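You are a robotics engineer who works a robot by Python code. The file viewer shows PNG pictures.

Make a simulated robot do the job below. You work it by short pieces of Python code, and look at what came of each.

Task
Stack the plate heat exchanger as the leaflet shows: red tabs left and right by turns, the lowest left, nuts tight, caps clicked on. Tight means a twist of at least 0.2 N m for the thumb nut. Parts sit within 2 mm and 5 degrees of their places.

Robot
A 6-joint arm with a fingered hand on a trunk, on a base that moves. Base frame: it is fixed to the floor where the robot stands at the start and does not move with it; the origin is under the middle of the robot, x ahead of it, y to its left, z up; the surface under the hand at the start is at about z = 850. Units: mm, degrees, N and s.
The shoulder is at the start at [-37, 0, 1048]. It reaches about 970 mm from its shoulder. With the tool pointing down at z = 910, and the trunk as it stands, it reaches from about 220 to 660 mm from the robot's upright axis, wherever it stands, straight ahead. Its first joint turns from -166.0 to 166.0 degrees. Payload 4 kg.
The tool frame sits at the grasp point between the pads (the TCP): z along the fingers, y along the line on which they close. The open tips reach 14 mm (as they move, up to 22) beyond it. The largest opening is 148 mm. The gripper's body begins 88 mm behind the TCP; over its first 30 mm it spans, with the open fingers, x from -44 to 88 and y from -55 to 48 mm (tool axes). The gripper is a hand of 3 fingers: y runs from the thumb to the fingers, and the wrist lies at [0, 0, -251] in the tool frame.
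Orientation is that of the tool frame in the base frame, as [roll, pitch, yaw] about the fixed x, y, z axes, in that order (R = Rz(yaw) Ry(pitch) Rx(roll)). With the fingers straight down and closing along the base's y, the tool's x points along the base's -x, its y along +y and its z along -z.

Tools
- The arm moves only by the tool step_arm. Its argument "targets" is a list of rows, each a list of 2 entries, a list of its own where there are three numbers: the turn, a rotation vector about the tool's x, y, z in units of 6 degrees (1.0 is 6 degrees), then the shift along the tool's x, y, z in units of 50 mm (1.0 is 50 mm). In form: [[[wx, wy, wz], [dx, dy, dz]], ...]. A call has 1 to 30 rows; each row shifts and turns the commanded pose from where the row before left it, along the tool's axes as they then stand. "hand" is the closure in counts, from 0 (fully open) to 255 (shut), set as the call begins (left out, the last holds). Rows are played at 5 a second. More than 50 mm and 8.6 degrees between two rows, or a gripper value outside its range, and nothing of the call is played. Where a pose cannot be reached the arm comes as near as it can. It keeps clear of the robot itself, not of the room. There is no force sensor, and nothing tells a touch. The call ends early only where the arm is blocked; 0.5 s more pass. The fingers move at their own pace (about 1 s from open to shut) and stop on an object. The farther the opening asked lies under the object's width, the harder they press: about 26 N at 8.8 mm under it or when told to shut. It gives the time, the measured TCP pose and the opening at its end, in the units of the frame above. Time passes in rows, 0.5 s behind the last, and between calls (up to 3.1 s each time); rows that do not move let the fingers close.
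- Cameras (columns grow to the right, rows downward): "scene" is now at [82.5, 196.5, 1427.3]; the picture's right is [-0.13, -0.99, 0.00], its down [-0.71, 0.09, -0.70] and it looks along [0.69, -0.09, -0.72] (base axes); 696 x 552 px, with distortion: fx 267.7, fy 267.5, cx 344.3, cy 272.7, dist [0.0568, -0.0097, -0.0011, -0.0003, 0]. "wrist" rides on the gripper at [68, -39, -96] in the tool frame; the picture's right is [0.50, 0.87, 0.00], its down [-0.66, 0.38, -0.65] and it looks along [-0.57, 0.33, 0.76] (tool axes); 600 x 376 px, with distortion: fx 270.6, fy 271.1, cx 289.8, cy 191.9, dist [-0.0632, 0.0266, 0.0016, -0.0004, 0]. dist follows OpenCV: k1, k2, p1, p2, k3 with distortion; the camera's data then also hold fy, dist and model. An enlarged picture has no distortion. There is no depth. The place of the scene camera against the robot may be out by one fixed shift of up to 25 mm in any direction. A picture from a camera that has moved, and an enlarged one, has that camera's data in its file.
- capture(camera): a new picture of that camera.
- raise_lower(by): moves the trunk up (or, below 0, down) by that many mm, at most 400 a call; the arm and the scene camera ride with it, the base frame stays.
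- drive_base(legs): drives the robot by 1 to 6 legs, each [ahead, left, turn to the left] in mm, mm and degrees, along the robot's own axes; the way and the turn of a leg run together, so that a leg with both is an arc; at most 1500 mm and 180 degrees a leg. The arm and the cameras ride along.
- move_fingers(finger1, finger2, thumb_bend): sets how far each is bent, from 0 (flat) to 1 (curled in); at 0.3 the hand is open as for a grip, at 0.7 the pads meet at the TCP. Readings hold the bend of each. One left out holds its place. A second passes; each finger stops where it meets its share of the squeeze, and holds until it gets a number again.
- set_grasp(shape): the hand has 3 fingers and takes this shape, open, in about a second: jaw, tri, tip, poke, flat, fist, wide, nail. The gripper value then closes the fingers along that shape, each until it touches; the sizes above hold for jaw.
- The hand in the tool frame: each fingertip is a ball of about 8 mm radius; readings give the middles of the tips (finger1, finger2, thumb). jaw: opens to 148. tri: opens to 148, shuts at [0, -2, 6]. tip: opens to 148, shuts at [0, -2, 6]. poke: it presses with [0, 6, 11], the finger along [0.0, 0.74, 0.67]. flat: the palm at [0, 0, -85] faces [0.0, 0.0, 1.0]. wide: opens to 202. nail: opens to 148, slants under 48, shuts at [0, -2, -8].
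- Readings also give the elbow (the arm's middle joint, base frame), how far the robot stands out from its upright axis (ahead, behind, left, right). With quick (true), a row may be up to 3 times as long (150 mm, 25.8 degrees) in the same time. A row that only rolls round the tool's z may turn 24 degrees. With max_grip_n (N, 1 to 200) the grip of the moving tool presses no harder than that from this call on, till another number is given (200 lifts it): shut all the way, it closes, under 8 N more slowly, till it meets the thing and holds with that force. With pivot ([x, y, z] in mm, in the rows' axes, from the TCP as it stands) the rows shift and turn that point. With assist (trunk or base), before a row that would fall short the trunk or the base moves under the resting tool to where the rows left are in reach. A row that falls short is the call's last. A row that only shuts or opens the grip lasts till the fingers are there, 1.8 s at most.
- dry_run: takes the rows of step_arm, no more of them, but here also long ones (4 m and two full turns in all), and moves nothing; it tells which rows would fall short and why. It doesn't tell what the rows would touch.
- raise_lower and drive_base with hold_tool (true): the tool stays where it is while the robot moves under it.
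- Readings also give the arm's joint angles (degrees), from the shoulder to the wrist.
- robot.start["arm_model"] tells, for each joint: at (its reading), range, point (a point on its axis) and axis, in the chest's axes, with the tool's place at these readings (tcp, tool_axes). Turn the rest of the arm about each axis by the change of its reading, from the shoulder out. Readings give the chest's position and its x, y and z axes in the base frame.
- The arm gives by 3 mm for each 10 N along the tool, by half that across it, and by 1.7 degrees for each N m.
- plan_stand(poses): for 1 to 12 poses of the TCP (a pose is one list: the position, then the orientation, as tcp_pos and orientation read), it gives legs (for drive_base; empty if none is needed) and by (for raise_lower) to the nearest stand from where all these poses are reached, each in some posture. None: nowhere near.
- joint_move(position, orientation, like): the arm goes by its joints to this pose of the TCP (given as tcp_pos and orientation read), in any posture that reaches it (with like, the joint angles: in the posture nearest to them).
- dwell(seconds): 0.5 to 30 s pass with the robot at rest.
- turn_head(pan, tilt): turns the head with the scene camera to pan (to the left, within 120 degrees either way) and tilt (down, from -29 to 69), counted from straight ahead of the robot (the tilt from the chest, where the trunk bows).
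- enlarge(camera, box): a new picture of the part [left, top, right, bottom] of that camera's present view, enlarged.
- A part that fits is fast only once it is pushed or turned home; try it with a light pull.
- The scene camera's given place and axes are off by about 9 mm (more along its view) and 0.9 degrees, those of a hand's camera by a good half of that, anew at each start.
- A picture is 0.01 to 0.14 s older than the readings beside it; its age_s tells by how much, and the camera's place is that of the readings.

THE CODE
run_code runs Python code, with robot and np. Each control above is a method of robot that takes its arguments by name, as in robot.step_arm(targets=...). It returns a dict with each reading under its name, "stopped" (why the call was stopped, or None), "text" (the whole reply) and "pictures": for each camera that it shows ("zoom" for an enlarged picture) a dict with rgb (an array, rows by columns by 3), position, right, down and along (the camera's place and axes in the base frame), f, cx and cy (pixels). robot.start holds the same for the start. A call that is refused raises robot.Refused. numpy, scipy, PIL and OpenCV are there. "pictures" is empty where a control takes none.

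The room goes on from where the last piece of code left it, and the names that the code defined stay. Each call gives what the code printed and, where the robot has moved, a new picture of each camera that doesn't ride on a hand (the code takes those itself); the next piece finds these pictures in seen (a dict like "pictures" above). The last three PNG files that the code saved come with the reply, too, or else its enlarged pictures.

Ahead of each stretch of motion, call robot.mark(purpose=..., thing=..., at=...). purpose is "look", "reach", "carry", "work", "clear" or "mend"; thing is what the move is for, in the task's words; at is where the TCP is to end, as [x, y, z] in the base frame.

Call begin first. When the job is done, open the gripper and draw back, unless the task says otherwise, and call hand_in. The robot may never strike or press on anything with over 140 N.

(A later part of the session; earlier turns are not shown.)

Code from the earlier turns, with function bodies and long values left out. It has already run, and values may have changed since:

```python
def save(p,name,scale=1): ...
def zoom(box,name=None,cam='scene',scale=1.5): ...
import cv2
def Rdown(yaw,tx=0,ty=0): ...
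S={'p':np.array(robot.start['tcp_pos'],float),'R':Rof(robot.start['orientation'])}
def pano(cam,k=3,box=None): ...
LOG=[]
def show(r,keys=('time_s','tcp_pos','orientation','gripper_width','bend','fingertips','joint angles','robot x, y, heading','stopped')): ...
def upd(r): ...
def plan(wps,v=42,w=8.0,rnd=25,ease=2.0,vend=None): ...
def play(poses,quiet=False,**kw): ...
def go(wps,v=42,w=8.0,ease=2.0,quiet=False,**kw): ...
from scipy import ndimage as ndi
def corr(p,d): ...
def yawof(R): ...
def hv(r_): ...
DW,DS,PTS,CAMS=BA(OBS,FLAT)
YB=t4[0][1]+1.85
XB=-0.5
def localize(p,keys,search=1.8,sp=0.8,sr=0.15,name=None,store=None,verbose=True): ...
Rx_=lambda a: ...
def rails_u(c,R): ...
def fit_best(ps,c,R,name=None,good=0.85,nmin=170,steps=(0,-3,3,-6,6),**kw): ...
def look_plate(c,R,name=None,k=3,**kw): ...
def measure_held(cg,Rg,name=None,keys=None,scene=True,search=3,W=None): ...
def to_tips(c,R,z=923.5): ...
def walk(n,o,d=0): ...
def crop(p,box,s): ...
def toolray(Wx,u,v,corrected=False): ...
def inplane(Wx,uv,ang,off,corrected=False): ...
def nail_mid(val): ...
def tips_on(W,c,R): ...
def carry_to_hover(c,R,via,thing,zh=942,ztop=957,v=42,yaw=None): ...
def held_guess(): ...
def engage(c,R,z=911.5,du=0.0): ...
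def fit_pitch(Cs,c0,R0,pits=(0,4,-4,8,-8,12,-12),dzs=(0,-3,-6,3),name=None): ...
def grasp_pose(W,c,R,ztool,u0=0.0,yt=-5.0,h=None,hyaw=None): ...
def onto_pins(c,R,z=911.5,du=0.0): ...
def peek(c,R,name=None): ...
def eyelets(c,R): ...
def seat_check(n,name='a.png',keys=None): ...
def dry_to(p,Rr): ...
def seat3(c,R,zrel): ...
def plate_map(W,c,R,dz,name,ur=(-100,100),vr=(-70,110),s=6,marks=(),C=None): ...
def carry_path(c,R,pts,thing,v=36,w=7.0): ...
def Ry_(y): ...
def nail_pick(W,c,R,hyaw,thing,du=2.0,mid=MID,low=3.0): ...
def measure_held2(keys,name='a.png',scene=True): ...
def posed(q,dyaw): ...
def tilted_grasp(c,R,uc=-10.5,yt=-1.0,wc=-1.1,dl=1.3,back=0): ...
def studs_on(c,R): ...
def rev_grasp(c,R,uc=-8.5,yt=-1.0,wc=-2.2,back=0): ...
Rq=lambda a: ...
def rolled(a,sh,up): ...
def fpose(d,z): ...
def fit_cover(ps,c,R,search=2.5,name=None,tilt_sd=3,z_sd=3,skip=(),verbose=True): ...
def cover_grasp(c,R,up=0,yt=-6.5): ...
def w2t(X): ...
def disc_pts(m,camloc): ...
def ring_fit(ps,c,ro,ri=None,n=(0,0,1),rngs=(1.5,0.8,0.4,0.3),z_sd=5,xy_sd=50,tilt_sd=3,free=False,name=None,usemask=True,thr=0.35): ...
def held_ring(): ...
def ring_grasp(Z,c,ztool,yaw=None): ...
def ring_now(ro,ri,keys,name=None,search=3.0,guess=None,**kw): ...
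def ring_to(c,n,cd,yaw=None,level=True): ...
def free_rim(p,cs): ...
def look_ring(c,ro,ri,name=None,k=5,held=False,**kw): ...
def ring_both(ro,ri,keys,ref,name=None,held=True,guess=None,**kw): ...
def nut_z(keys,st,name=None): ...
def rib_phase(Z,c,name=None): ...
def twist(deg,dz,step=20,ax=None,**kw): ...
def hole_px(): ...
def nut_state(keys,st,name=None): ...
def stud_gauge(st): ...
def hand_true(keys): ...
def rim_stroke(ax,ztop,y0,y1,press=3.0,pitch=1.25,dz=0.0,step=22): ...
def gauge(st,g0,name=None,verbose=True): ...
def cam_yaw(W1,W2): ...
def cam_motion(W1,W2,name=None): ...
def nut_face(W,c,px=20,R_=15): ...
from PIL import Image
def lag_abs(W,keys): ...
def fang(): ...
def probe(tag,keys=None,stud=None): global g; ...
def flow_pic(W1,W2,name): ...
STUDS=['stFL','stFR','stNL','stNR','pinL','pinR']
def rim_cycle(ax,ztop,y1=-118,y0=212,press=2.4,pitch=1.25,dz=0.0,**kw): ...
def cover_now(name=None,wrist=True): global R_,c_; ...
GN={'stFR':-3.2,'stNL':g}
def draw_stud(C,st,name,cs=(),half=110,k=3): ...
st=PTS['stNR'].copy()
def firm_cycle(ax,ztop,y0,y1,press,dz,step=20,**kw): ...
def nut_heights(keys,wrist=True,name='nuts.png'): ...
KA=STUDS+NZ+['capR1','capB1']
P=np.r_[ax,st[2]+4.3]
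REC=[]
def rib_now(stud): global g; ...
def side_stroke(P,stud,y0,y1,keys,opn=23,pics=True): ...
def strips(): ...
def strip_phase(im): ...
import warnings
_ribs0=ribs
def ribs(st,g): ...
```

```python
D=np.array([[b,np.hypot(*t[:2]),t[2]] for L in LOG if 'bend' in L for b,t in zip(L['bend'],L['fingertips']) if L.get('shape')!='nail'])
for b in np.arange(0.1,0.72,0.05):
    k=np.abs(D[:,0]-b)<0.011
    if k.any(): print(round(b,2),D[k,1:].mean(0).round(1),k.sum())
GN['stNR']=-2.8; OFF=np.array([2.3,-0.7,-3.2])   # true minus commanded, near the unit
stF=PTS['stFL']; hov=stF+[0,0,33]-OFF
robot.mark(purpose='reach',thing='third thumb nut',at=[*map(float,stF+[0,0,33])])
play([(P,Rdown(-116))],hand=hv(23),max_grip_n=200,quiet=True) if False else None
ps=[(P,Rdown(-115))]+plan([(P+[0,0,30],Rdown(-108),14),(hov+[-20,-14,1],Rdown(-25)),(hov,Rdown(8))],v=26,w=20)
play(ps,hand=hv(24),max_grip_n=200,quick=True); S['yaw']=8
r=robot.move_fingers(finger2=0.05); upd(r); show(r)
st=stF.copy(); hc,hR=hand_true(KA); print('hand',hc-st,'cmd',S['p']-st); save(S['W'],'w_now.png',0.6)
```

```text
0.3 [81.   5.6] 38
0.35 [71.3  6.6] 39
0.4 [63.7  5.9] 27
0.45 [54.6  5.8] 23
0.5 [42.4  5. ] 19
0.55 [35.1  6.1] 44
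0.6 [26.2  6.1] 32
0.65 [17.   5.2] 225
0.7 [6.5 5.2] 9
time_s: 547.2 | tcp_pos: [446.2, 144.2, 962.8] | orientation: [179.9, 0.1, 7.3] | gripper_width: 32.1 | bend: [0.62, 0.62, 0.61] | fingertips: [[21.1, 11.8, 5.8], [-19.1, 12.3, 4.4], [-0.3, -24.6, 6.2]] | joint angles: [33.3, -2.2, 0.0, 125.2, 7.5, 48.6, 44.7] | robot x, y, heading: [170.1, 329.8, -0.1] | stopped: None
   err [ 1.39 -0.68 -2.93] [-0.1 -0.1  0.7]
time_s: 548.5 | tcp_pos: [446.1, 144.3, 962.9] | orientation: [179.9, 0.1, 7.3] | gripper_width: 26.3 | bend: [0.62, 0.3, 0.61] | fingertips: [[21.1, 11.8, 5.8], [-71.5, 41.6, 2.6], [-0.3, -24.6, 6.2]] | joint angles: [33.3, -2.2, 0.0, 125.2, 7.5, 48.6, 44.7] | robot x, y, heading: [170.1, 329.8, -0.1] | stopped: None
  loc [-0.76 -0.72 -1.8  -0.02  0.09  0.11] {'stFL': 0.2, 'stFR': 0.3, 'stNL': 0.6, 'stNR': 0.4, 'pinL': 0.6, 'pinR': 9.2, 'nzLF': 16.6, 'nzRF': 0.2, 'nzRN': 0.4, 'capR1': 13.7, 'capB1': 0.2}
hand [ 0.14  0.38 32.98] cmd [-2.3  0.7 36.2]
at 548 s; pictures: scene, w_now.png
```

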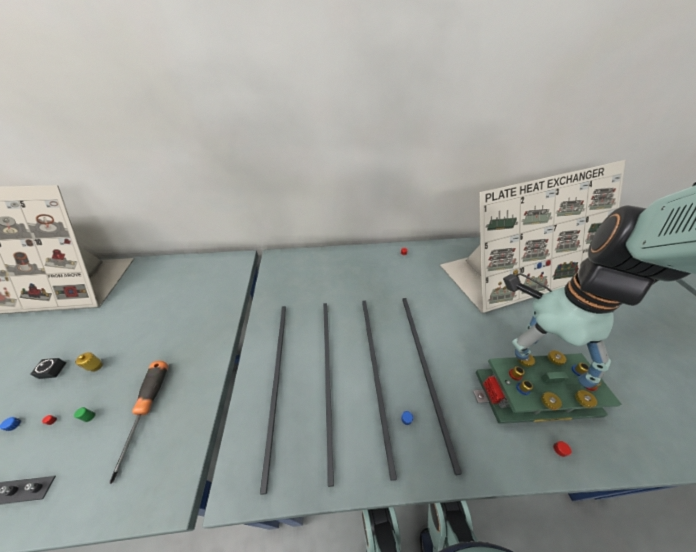

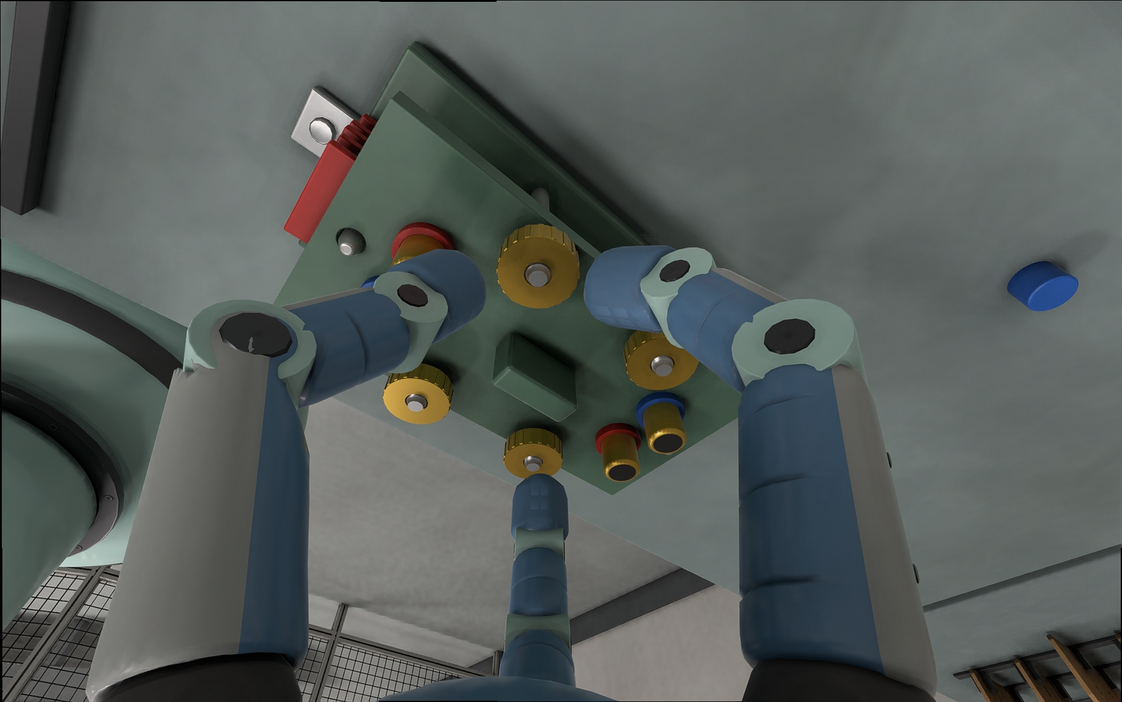

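```python
r=robot.capture(camera='wrist'); print(r['text']); print(S['r']['text'])
Sp=pano('scene',4,[460,240,660,440]); save(Sp,'sc.png',1)
```

```text
taken
time_s: 548.5
tcp_pos: [446.1, 144.3, 962.9]
orientation: [179.9, 0.1, 7.3]
gripper_width: 26.3
shape: fingers
bend: [0.62, 0.3, 0.61]
fingertips: [[21.1, 11.8, 5.8], [-71.5, 41.6, 2.6], [-0.3, -24.6, 6.2]]
joint angles: [33.3, -2.2, 0.0, 125.2, 7.5, 48.6, 44.7]
elbow: [219.5, 316.2, 1414.5]
trunk travel left (down, up): [-199.0, 117.0]
robot x, y, heading: [170.1, 329.8, -0.1]
stands out: [365.0, 309.0, 344.0, 260.0]
chest position: [103.4, 328.5, 1053.1]
chest axes: [[0.9838, -0.0029, -0.1791], [0.003, 1.0, 0.0], [0.1791, -0.0005, 0.9838]]
head pan, tilt: [-7.3, 45.7]
at 548 s; pictures: sc.png
```

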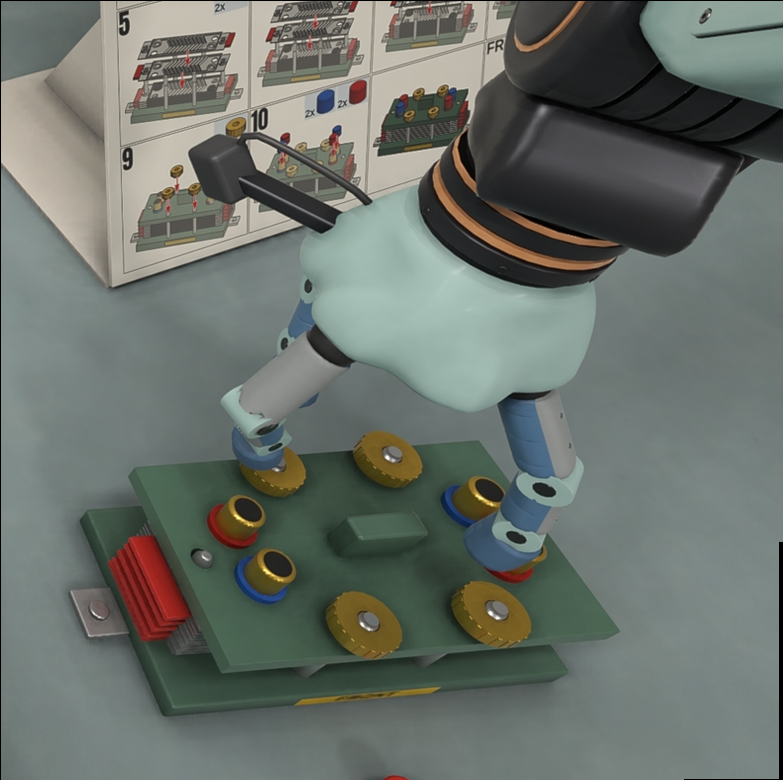

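```python
r=upd(robot.dwell(seconds=0.5)); show(r)
for L in LOG:
    if L.get('shape')=='fingers' or L.get('shape') in('wide','poke','flat','fist'):
        if min(L['bend'])<0.33 or max(L['bend'])>0.69: print(L['time_s'],L['shape'],L['bend'],L['fingertips'])
```

```text
time_s: 549.0 | tcp_pos: [446.1, 144.3, 962.9] | orientation: [179.9, 0.1, 7.3] | gripper_width: 26.3 | bend: [0.62, 0.12, 0.61] | fingertips: [[21.1, 11.8, 5.8], [-88.9, 51.4, -7.2], [-0.3, -24.6, 6.2]] | joint angles: [33.3, -2.2, 0.0, 125.2, 7.5, 48.6, 44.7] | robot x, y, heading: [170.1, 329.8, -0.1] | stopped: None
139.2 fingers [0.32, 0.32, 0.44] [[68.0, 39.8, 6.4], [-68.1, 39.5, 6.4], [0.5, -42.0, 5.8]]
179.9 fingers [0.31, 0.31, 0.34] [[69.0, 39.5, 5.4], [-70.4, 39.2, 6.0], [0.1, -56.6, 12.3]]
181.2 fingers [0.31, 0.31, 0.35] [[69.0, 39.5, 5.4], [-70.4, 39.2, 6.0], [-0.1, -62.6, 8.7]]
181.9 fingers [0.31, 0.31, 0.35] [[69.0, 39.5, 5.4], [-70.4, 39.2, 6.0], [-0.1, -65.5, 8.0]]
183.2 fingers [0.31, 0.31, 0.38] [[69.0, 39.5, 5.4], [-70.4, 39.2, 6.0], [-0.1, -48.9, 8.1]]
183.8 fingers [0.31, 0.31, 0.41] [[69.0, 39.5, 5.4], [-70.4, 39.2, 6.0], [0.1, -43.3, 5.6]]
184.5 fingers [0.31, 0.31, 0.52] [[69.0, 39.5, 5.4], [-70.4, 39.2, 6.0], [0.9, -38.9, 3.6]]
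185.8 fingers [0.3, 0.3, 0.61] [[69.1, 43.4, 4.5], [-70.0, 42.4, 5.7], [-0.1, -22.9, 4.6]]
190.3 fingers [0.3, 0.3, 0.63] [[71.0, 44.0, 5.7], [-70.2, 43.6, 4.5], [0.5, -20.8, 5.1]]
191.9 fingers [0.3, 0.3, 0.63] [[69.8, 45.0, 5.2], [-70.2, 43.6, 4.5], [0.5, -20.8, 5.1]]
192.9 fingers [0.3, 0.3, 0.63] [[69.8, 45.0, 5.2], [-70.2, 43.6, 4.5], [0.5, -20.8, 5.1]]
194.2 fingers [0.22, 0.22, 0.56] [[78.4, 45.8, 1.1], [-78.9, 46.2, 0.9], [0.0, -30.1, 4.6]]
195.5 fingers [0.22, 0.22, 0.57] [[79.2, 45.4, 2.4], [-78.9, 46.2, 0.9], [0.5, -31.5, 3.8]]
242.9 fingers [0.32, 0.32, 0.44] [[68.6, 38.5, 5.5], [-67.4, 39.7, 5.8], [0.4, -41.8, 4.4]]
244.3 fingers [0.32, 0.32, 0.51] [[68.6, 38.5, 5.5], [-67.4, 39.7, 5.8], [0.1, -37.9, 4.3]]
252.2 fingers [0.32, 0.31, 0.43] [[68.9, 40.1, 6.3], [-68.9, 40.1, 6.5], [-0.3, -43.0, 6.3]]
253.8 fingers [0.31, 0.31, 0.51] [[68.9, 40.1, 6.3], [-68.9, 40.1, 6.5], [0.6, -39.9, 4.4]]
275.6 fingers [0.31, 0.31, 0.54] [[70.3, 39.6, 5.5], [-69.7, 41.7, 5.2], [-0.2, -38.1, 5.7]]
276.8 fingers [0.31, 0.31, 0.53] [[70.3, 39.6, 5.5], [-69.7, 41.7, 5.2], [0.8, -36.5, 4.8]]
277.6 fingers [0.31, 0.31, 0.53] [[70.3, 39.6, 5.5], [-69.7, 41.7, 5.2], [-0.8, -33.3, 3.0]]
278.6 fingers [0.31, 0.31, 0.53] [[70.3, 39.6, 5.5], [-70.0, 40.0, 6.2], [-0.5, -37.5, 5.4]]
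548.5 fingers [0.62, 0.3, 0.61] [[21.1, 11.8, 5.8], [-71.5, 41.6, 2.6], [-0.3, -24.6, 6.2]]
549.0 fingers [0.62, 0.12, 0.61] [[21.1, 11.8, 5.8], [-88.9, 51.4, -7.2], [-0.3, -24.6, 6.2]]
at 549 s; pictures: scene
```

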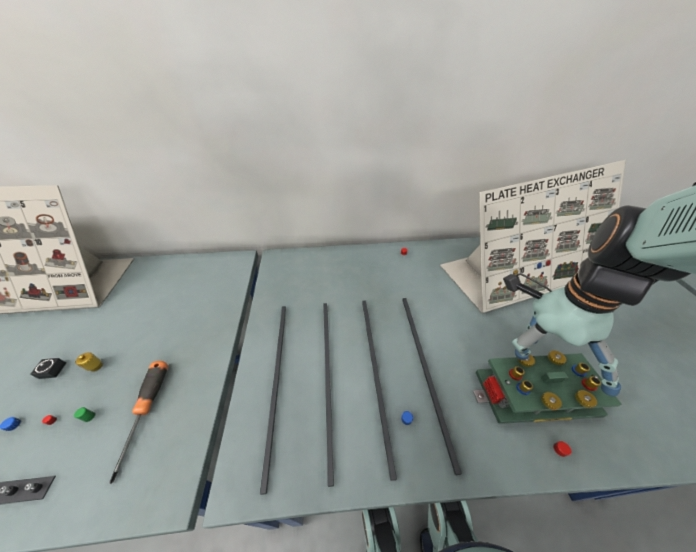

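```python
OFF=np.array([2.4,-0.4,-3.2]); g=-2.6
def two_pose(st,g,yaw,off,up=0.):
    b=np.radians(yaw+30); R=Rdown(yaw)
    return st+[-off*np.cos(b),-off*np.sin(b),g+3.2+up]-R@[XB,YB,0]-OFF,R
robot.mark(purpose='work',thing='third thumb nut',at=[*map(float,st+[0,0,0.6])])
go([two_pose(st,g,0,2,10),two_pose(st,g,0,2)+(6,)],v=14,ease=1.2,quiet=True); S['yaw']=0; REC=[]
probe('down',KA,st); print(S['tips'])
r=upd(robot.move_fingers(finger1=0.70,thumb_bend=0.70)); probe('shut',KA,st); print(S['tips']); save(REC[-1]['W'],'w_now.png',0.6); save(S['Z'],'a.png',1.3)
```

```text
down     yaw 0.0 lag -0.45 hand-stud [-0.9 -1.3  0.4] gauge -2.49 ribs hand 5.8 room 14.6 fingers [ 29. 150. -91.] [ 24.2 110.3  24.6]
[[ 21.1  11.8   5.8]
 [-95.4  55.3 -11.2]
 [ -0.3 -24.6   6.2]]
shut     yaw 0.0 lag -0.40 hand-stud [-0.1  3.5  1.2] gauge -2.49 ribs hand 5.5 room 16.9 fingers [ 38. 150. -88.] [ 16.6 110.3  10.1]
[[ 13.1  10.2  11.9]
 [-95.4  55.3 -11.2]
 [  0.3 -10.1   7. ]]
at 552 s; pictures: scene, w_now.png, a.png
```

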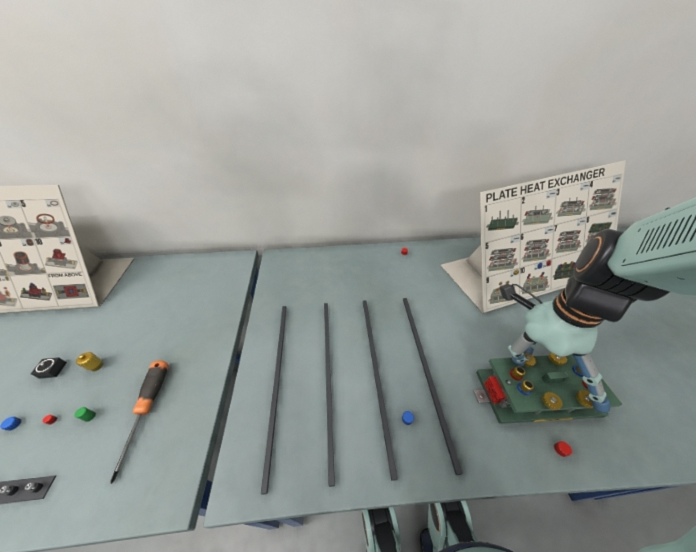

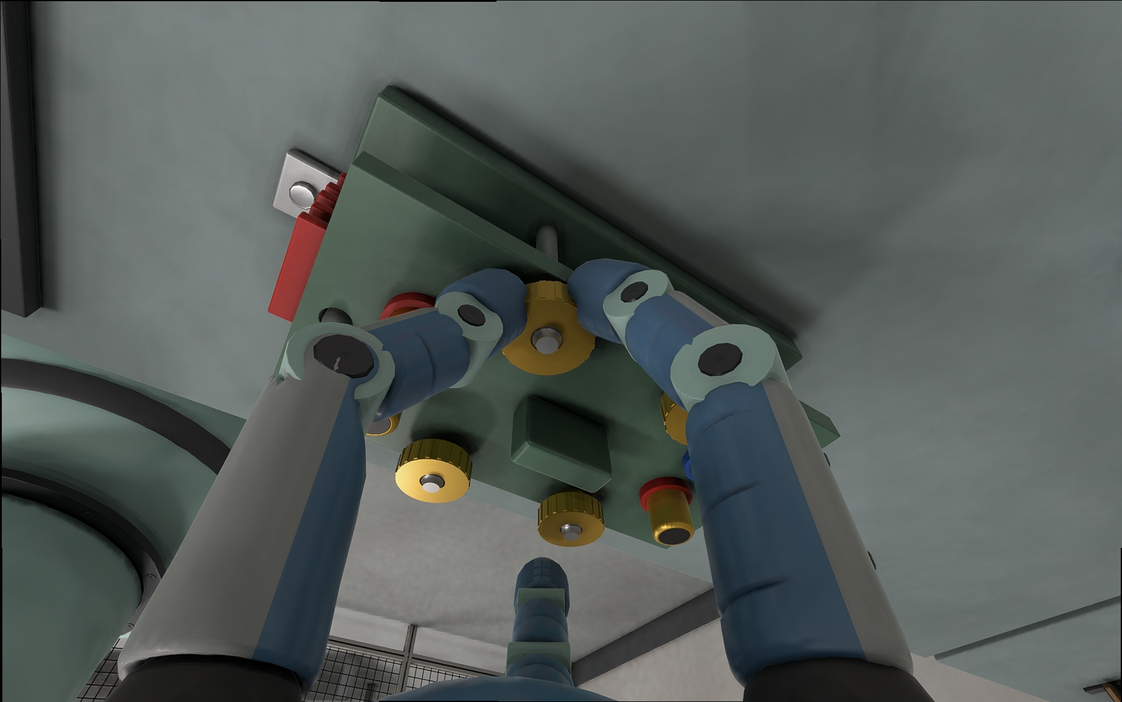

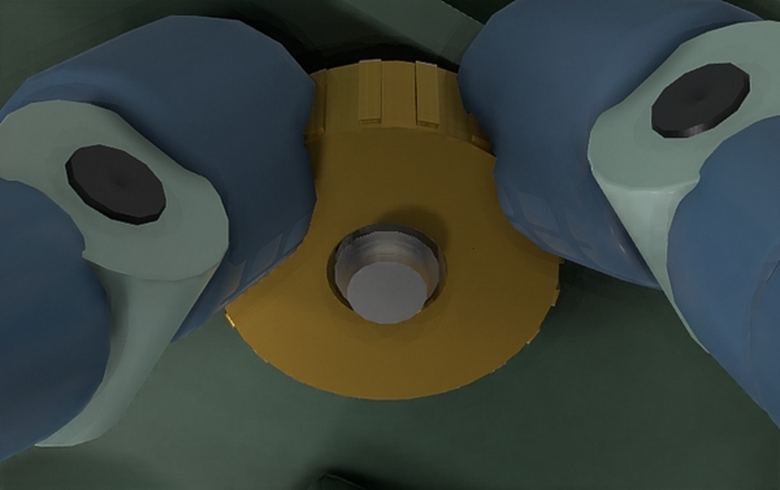

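```python
r=upd(robot.dwell(seconds=0.5)); show(r); probe('shut',KA,st)
Sp=zoom([490,325,570,388],cam='scene'); save(Sp,'sc.png',1.3)
```

```text
time_s: 552.1 | tcp_pos: [445.3, 146.6, 929.7] | orientation: [-180.0, -0.3, -0.3] | gripper_width: 10.1 | bend: [0.63, 0.05, 0.69] | fingertips: [[13.1, 10.2, 11.9], [-95.4, 55.3, -11.2], [0.3, -10.9, 5.6]] | joint angles: [32.8, 0.9, 0.0, 128.1, 8.7, 42.4, 51.4] | robot x, y, heading: [170.1, 329.8, -0.1] | stopped: None
shut     yaw 0.0 lag -0.44 hand-stud [-0.1  3.2  0.5] gauge -2.51 ribs hand 5.6 room 16.9 fingers [ 38. 150. -88.] [ 16.6 110.3  10.9]
at 552 s; pictures: scene, sc.png
```

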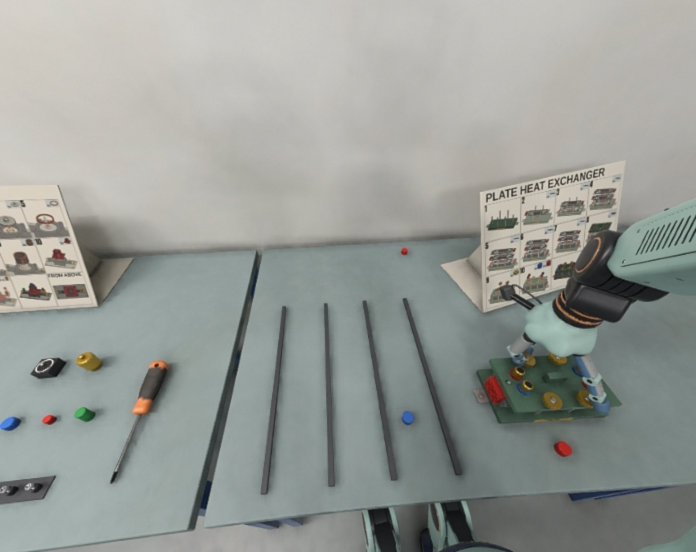

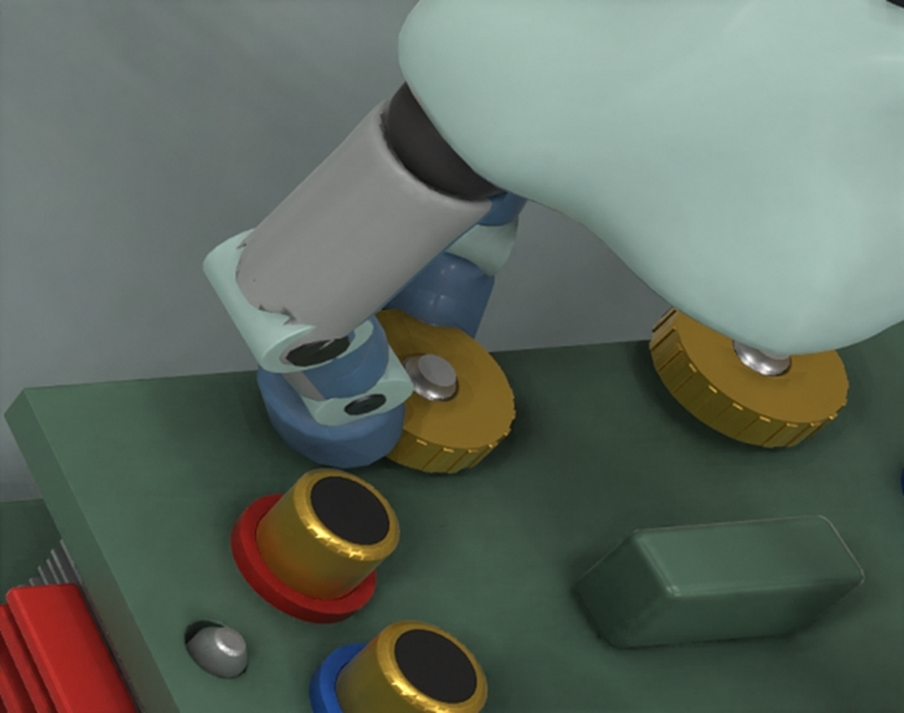

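```python
r=upd(robot.move_fingers(finger1=0.648,thumb_bend=0.648)); print(S['tips'])
play([two_pose(st,g,2,-4),two_pose(st,g,4,-9)],quiet=True); print(S['tips']); probe('off',KA,st)
play([two_pose(st,g,2,-2),two_pose(st,g,0,5)],quiet=True); print(S['tips']); probe('on',KA,st); save(REC[-1]['W'],'w_now.png',0.6); save(S['Z'],'a.png',1.3)
```

```text
[[ 16.7   9.6   5.1]
 [-95.4  55.3 -11.2]
 [ -0.1 -20.3   6.1]]
[[ 16.4   8.9   4.8]
 [-95.4  55.3 -11.2]
 [ -0.2 -17.7   3.7]]
off      yaw 4.0 lag -0.45 hand-stud [8.9 5.3 1.1] gauge -2.51 ribs hand 3.9 room 17.0 fingers [ 28. 150. -91.] [ 18.7 110.3  17.7]
[[ 17.9   9.6   6. ]
 [-95.4  55.3 -11.2]
 [  0.  -20.8   5.9]]
on       yaw 0.0 lag -0.32 hand-stud [-2.8 -1.6  1.2] gauge -2.61 ribs hand 7.8 room 16.7 fingers [ 28. 150. -90.] [ 20.3 110.3  20.8]
at 555 s; pictures: scene, w_now.png, a.png
```

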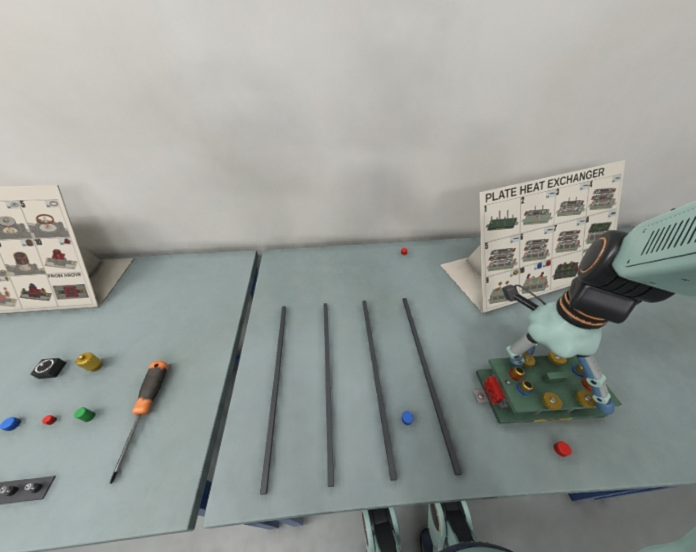

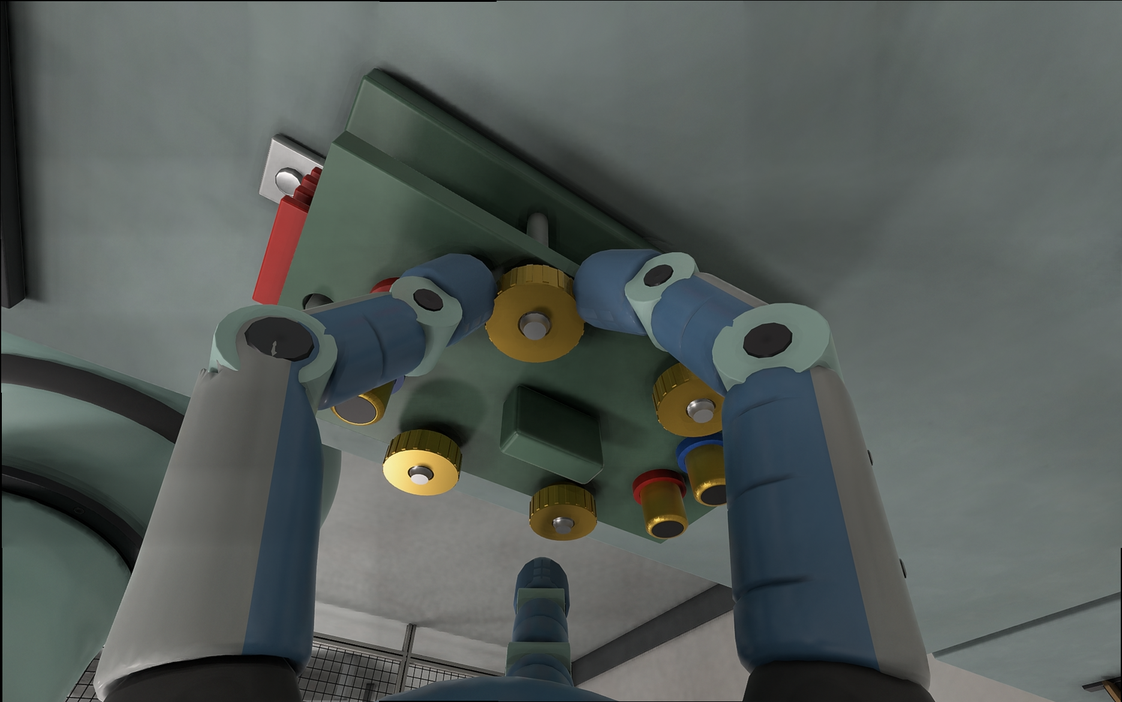

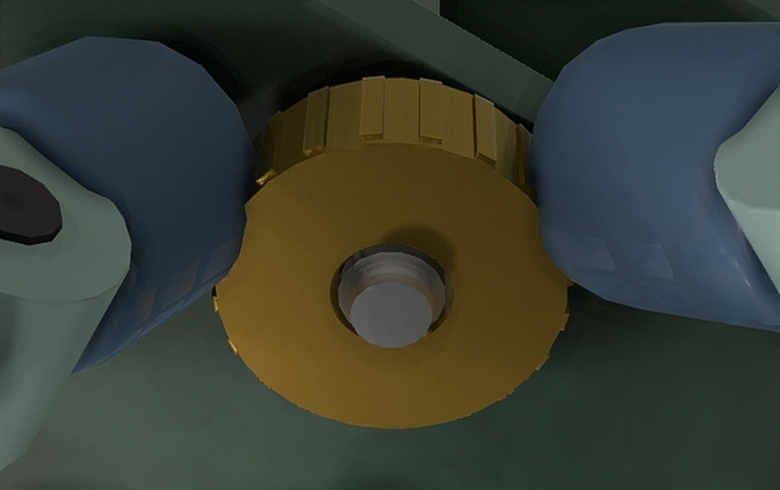

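```python
r=upd(robot.move_fingers(finger1=0.70,thumb_bend=0.70)); print(S['tips']); probe('shut',KA,st); save(S['Z'],'a.png',1.3)
```

```text
[[ 15.8  11.    9.1]
 [-95.4  55.3 -11.2]
 [ -0.1 -18.9   9.1]]
shut     yaw 0.0 lag -0.37 hand-stud [-2.7 -1.   2.9] gauge -2.63 ribs hand 7.2 room 16.8 fingers [ 35. 150. -90.] [ 19.3 110.3  18.9]
at 556 s; pictures: scene, a.png
```

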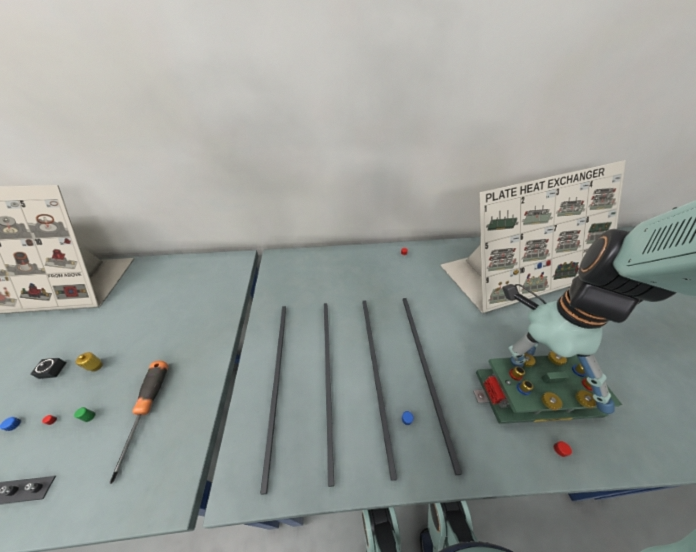

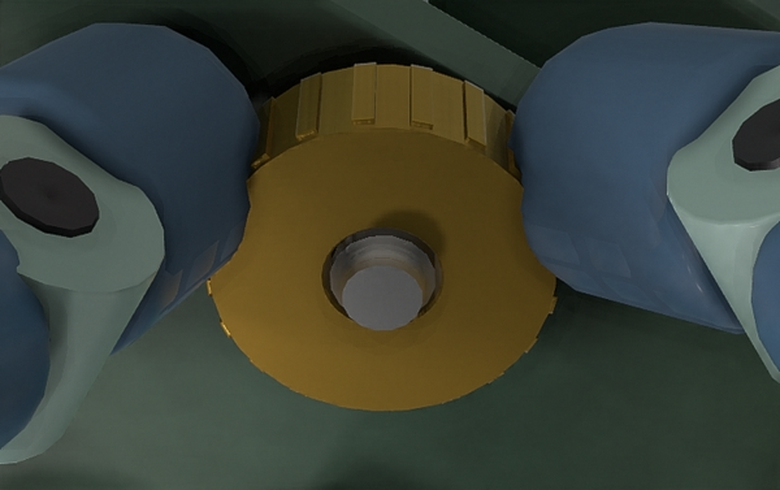

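```python
def two_turn(st,g0,y0,y1,off=5,up=0.6,parts=4,stop=True):
    ys=np.linspace(y0,y1,parts*3+1); h0=S['rib'][0]
    for k in range(parts):
        play([two_pose(st,g0,y,off,up) for y in ys[3*k+1:3*k+4]],quick=True,quiet=True); S['yaw']=ys[3*k+3]
        probe('turn',KA,st); h=S['rib'][0]; sl=(h-h0+4.5)%18-4.5; h0=h
        print('      slip mod 18: %.1f  yaw err %.1f  j7 %.1f tips z %s'%(sl,(yawof(S['mR'])-yawof(S['R'])+180)%360-180,S['r']['joint angles'][-1]+S['yaw'],S['tips'][[0,2],2]))
        if stop and k>0 and 6<sl<12: break
two_turn(st,-2.6,0,-107)
Image.fromarray(cv2.resize(np.vstack([a['strip'] for a in REC[-5:]]),None,fx=2,fy=3)).save('strips.png'); save(REC[-1]['W'],'w_now.png',0.6); save(S['Z'],'a.png',1.3)
```

```text
turn     yaw -26.8 lag 0.62 hand-stud [-2.2  0.2  3.6] gauge -2.69 ribs hand 10.9 room 11.4 fingers [ 33. 150. -90.] [ 19.1 110.3  18.9]
      slip mod 18: 3.7  yaw err -0.6  j7 50.8 tips z [9.3 9.1]
turn     yaw -53.5 lag -0.15 hand-stud [-1.7  0.7  2.6] gauge -2.78 ribs hand 9.2 room 0.4 fingers [ 33. 150. -90.] [ 19.1 110.3  18.9]
      slip mod 18: -1.7  yaw err -0.3  j7 51.0 tips z [9.3 9.1]
turn     yaw -80.2 lag -0.43 hand-stud [-1.   1.5  1.5] gauge -2.76 ribs hand 9.9 room 11.0 fingers [ 34. 150. -91.] [ 18.9 110.3  17.5]
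      slip mod 18: 0.7  yaw err -0.2  j7 51.8 tips z [ 8.5 10. ]
turn     yaw -107.0 lag -0.55 hand-stud [0.2 2.  1.6] gauge -2.86 ribs hand 16.5 room 8.4 fingers [ 21. 150. -92.] [ 16.8 110.3  15.1]
      slip mod 18: 6.6  yaw err -0.6  j7 52.5 tips z [7.9 8.4]
at 560 s; pictures: scene, strips.png, w_now.png, a.png
```

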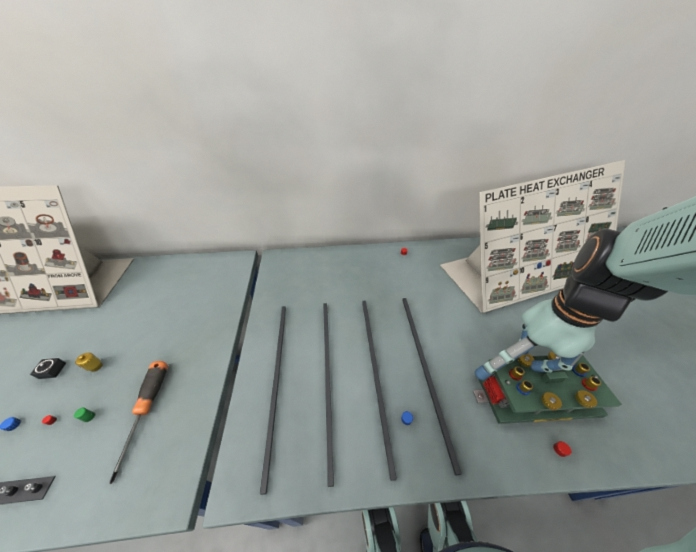

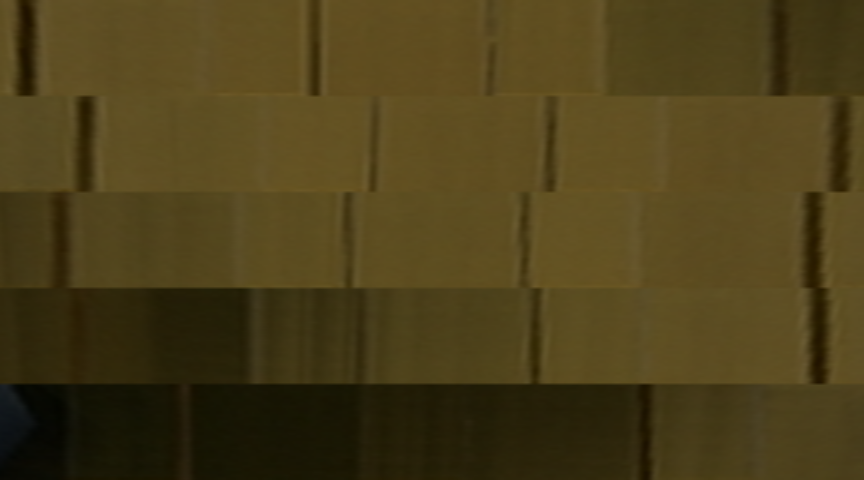

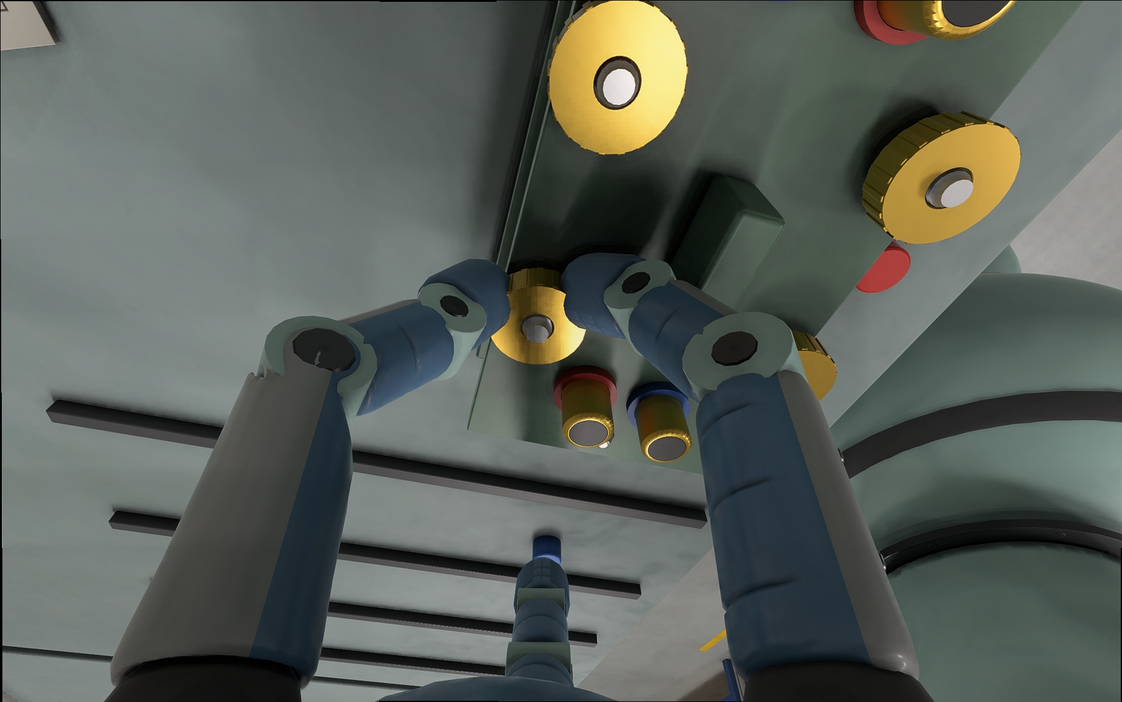

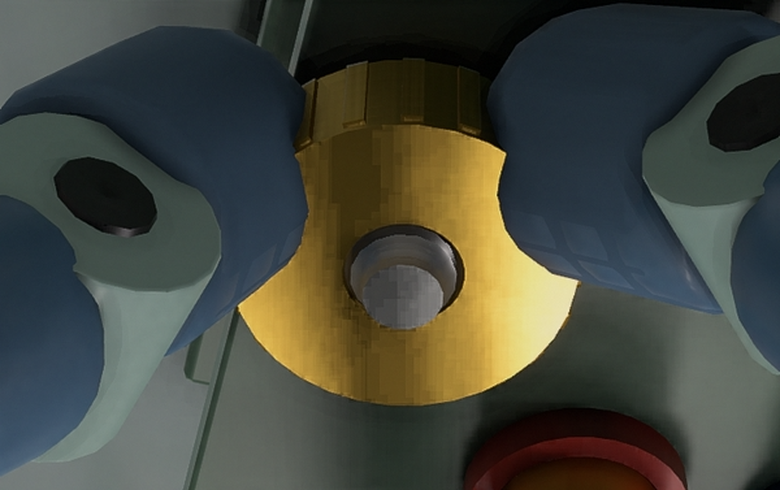

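```python
def two_regrip(st,g0,y0,up=0.6):
    upd(robot.move_fingers(finger1=0.645,thumb_bend=0.645)); ya=S['yaw']; n=int(np.ceil(abs(y0-ya)/24))
    ps=[two_pose(st,g0,ya+3,-7,up)]+[two_pose(st,g0,y,-9,up) for y in np.linspace(ya+3,y0,n+1)[1:]]+[two_pose(st,g0,y0,-2,up),two_pose(st,g0,y0,5,up)]
    play(ps,quick=True,quiet=True); S['yaw']=y0
    upd(robot.move_fingers(finger1=0.71,thumb_bend=0.71)); probe('shut',KA,st); print('      tips z',S['tips'][[0,2],2],'j7',S['r']['joint angles'][-1]+y0)
robot.mark(purpose='work',thing='third thumb nut',at=[*map(float,st+[0,0,0.6])])
OFF=OFF+[0.3,0.3,0]
two_regrip(st,-2.9,0); two_turn(st,-2.9,0,-107)
Image.fromarray(cv2.resize(np.vstack([a['strip'] for a in REC[-5:]]),None,fx=2,fy=3)).save('strips.png'); save(S['Z'],'a.png',1.3)
```

```text
shut     yaw 0.0 lag -0.49 hand-stud [-2.7 -1.   2.8] gauge -2.71 ribs hand 5.1 room 14.6 fingers [ 32. 150. -89.] [ 18.5 110.3  18.6]
      tips z [10.   9.5] j7 50.5
turn     yaw -26.8 lag -0.19 hand-stud [-3.9  0.5  1. ] gauge -3.00 ribs hand 5.8 room 6.7 fingers [ 13. 149. -91.] [ 18.6 110.1  15.3]
      slip mod 18: 0.7  yaw err -0.3  j7 50.8 tips z [11.   8.9]
turn     yaw -53.5 lag -0.55 hand-stud [-2.3  0.6  2.9] gauge -2.99 ribs hand 13.3 room 4.8 fingers [ 24. 149. -91.] [ 15.7 110.1  15.3]
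      slip mod 18: 7.5  yaw err -0.5  j7 51.6 tips z [11.2  8.9]
at 567 s; pictures: scene, strips.png, a.png
```

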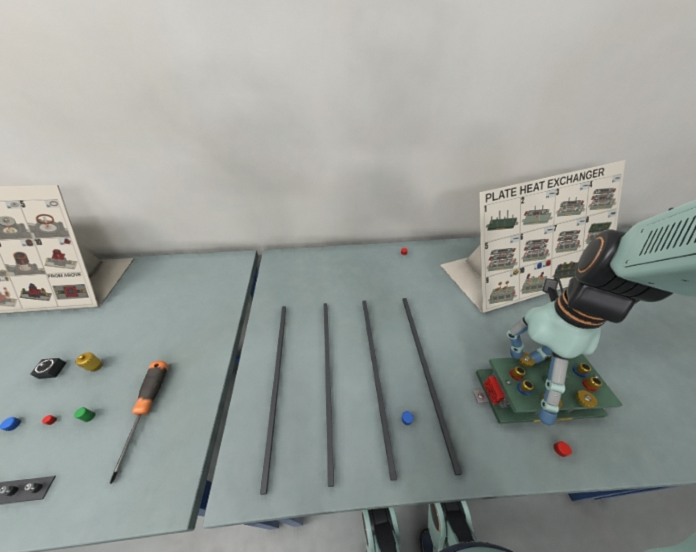

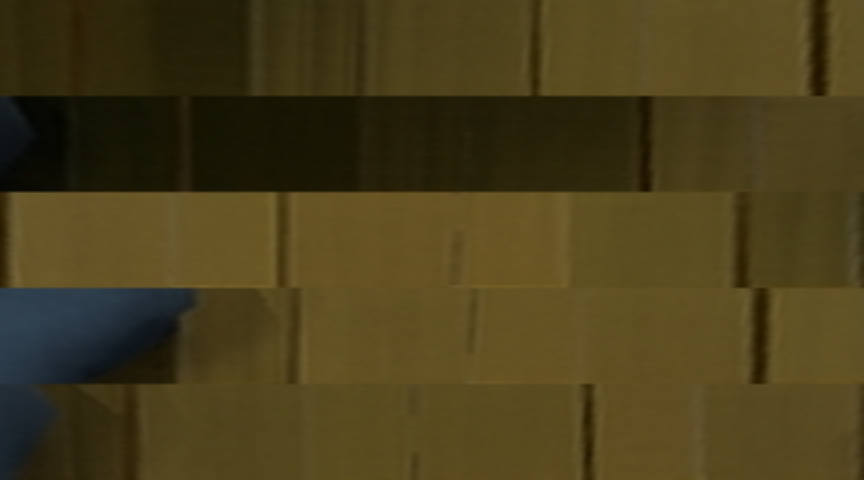

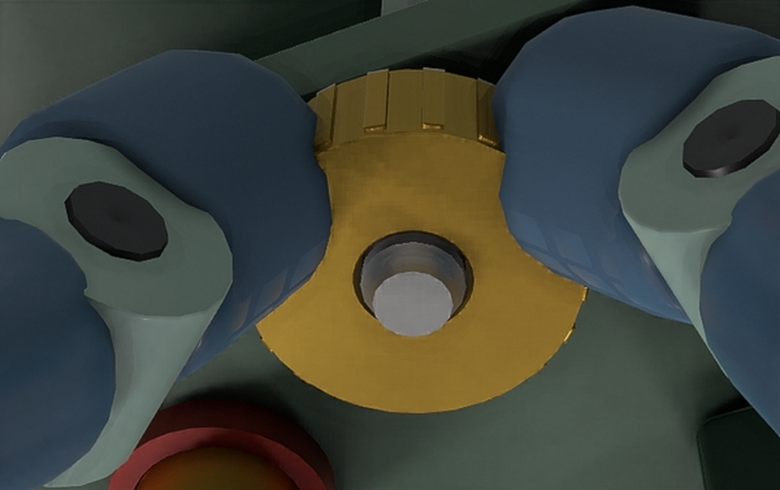

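```python
two_turn(st,-2.9,-53.5,-93,parts=3,stop=False)
Image.fromarray(cv2.resize(np.vstack([a['strip'] for a in REC[-4:]]),None,fx=2,fy=3)).save('strips.png'); save(S['Z'],'a.png',1.3)
```

```text
turn     yaw -66.7 lag -0.17 hand-stud [-2.1  1.2  3. ] gauge -3.15 ribs hand 0.1 room 14.3 fingers [ 19. 149. -91.] [ 16.3 110.1  15.3]
      slip mod 18: 4.8  yaw err -0.2  j7 51.2 tips z [10.3  8.9]
turn     yaw -79.8 lag -0.31 hand-stud [-1.1  2.3  3.7] gauge -3.06 ribs hand 0.2 room 1.4 fingers [ 19. 149. -88.] [ 17.1 110.1  14.8]
      slip mod 18: 0.1  yaw err -0.4  j7 51.7 tips z [12.3  9.7]
turn     yaw -93.0 lag -0.46 hand-stud [-0.4  1.7  4.7] gauge -3.27 ribs hand 2.0 room 8.0 fingers [ 19. 149. -88.] [ 17.1 110.1  14.8]
      slip mod 18: 1.8  yaw err -0.3  j7 52.0 tips z [12.3  9.7]
at 572 s; pictures: scene, strips.png, a.png
```

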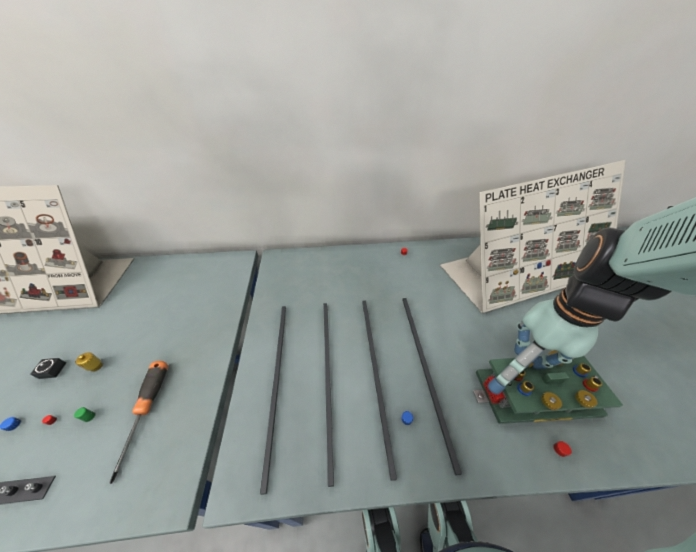

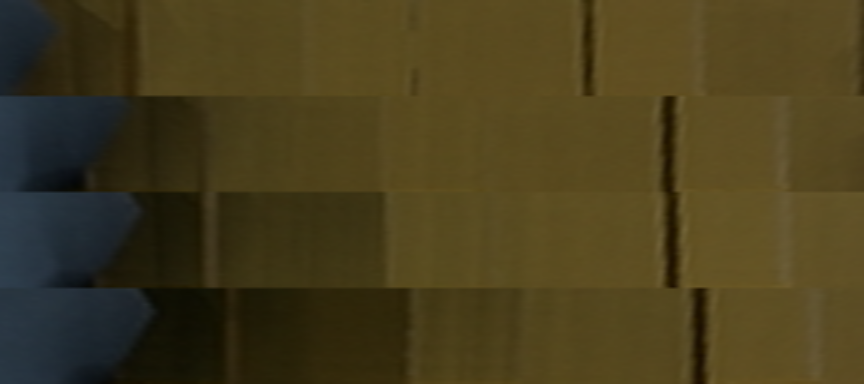

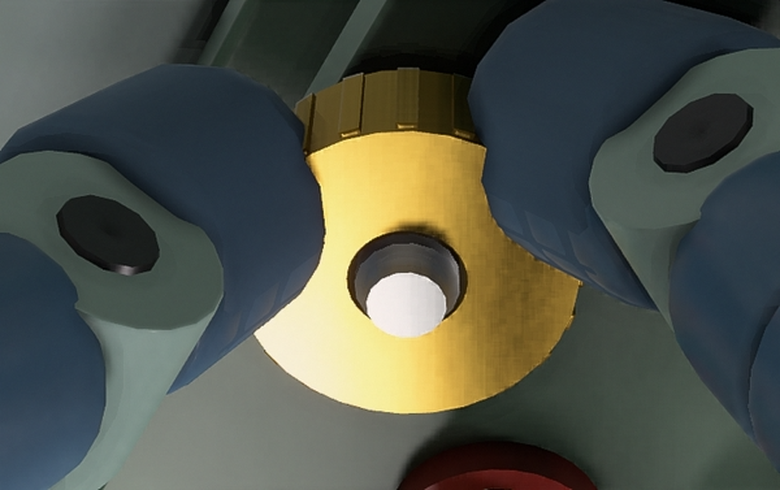

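```python
def two_goto(st1,g1,y0,up=0.6):
    global st,g
    upd(robot.move_fingers(finger1=0.645,thumb_bend=0.645)); ya=S['yaw']
    a=two_pose(st,g,ya+3,-7,up); b=two_pose(st1,g1,y0,-9,up); n=max(5,int(np.ceil(abs(y0-ya-8)/23.5)))
    ps=[a,(a[0]+[0,0,14],Rdown(ya+3+np.sign(y0-ya)*4))]
    for k in range(n+1):
        s=k/n; y=ya+3+np.sign(y0-ya)*(8+(abs(y0-ya-3)-12)*s); e=s*s*(3-2*s)
        ps.append((a[0]*(1-e)+b[0]*e+[0,0,28+3*np.sin(np.pi*s)],Rdown(y)))
    ps+=[(b[0]+[0,0,15],b[1]),(b[0]+[0,0,5],b[1]),b]
    play(ps,quick=True,quiet=True); S['yaw']=y0; st=st1.copy(); g=g1; probe('beside',KA,st)
    bb=np.radians(y0+30); want=st+[9*np.cos(bb),9*np.sin(bb),g1+3.2+up]; print('      off by',(REC[-1]['p']-want).round(1),'j7',S['r']['joint angles'][-1])
def two_grip(g0,up=0.6):
    y0=S['yaw']; play([two_pose(st,g0,y0,-2,up),two_pose(st,g0,y0,5,up)],quiet=True)
    upd(robot.move_fingers(finger1=0.71,thumb_bend=0.71)); probe('shut',KA,st); print('      tips z',S['tips'][[0,2],2],'j7',S['r']['joint angles'][-1]+y0)
GN['stFL']=-3.2
robot.mark(purpose='reach',thing='second thumb nut',at=[*map(float,PTS['stNL']+[0,0,1])])
two_goto(PTS['stNL'],-2.35,210); save(REC[-1]['W'],'w_now.png',0.6)
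```

```text
beside   yaw -150.0 lag -0.66 hand-stud [-5.4 -8.7  1. ] gauge -2.42 ribs hand 7.7 room 10.3 fingers [ 31. 149. -88.] [ 19.  110.1  18.5]
      off by [-0.9 -0.9 -0.5] j7 -170.3
at 577 s; pictures: scene, w_now.png
```

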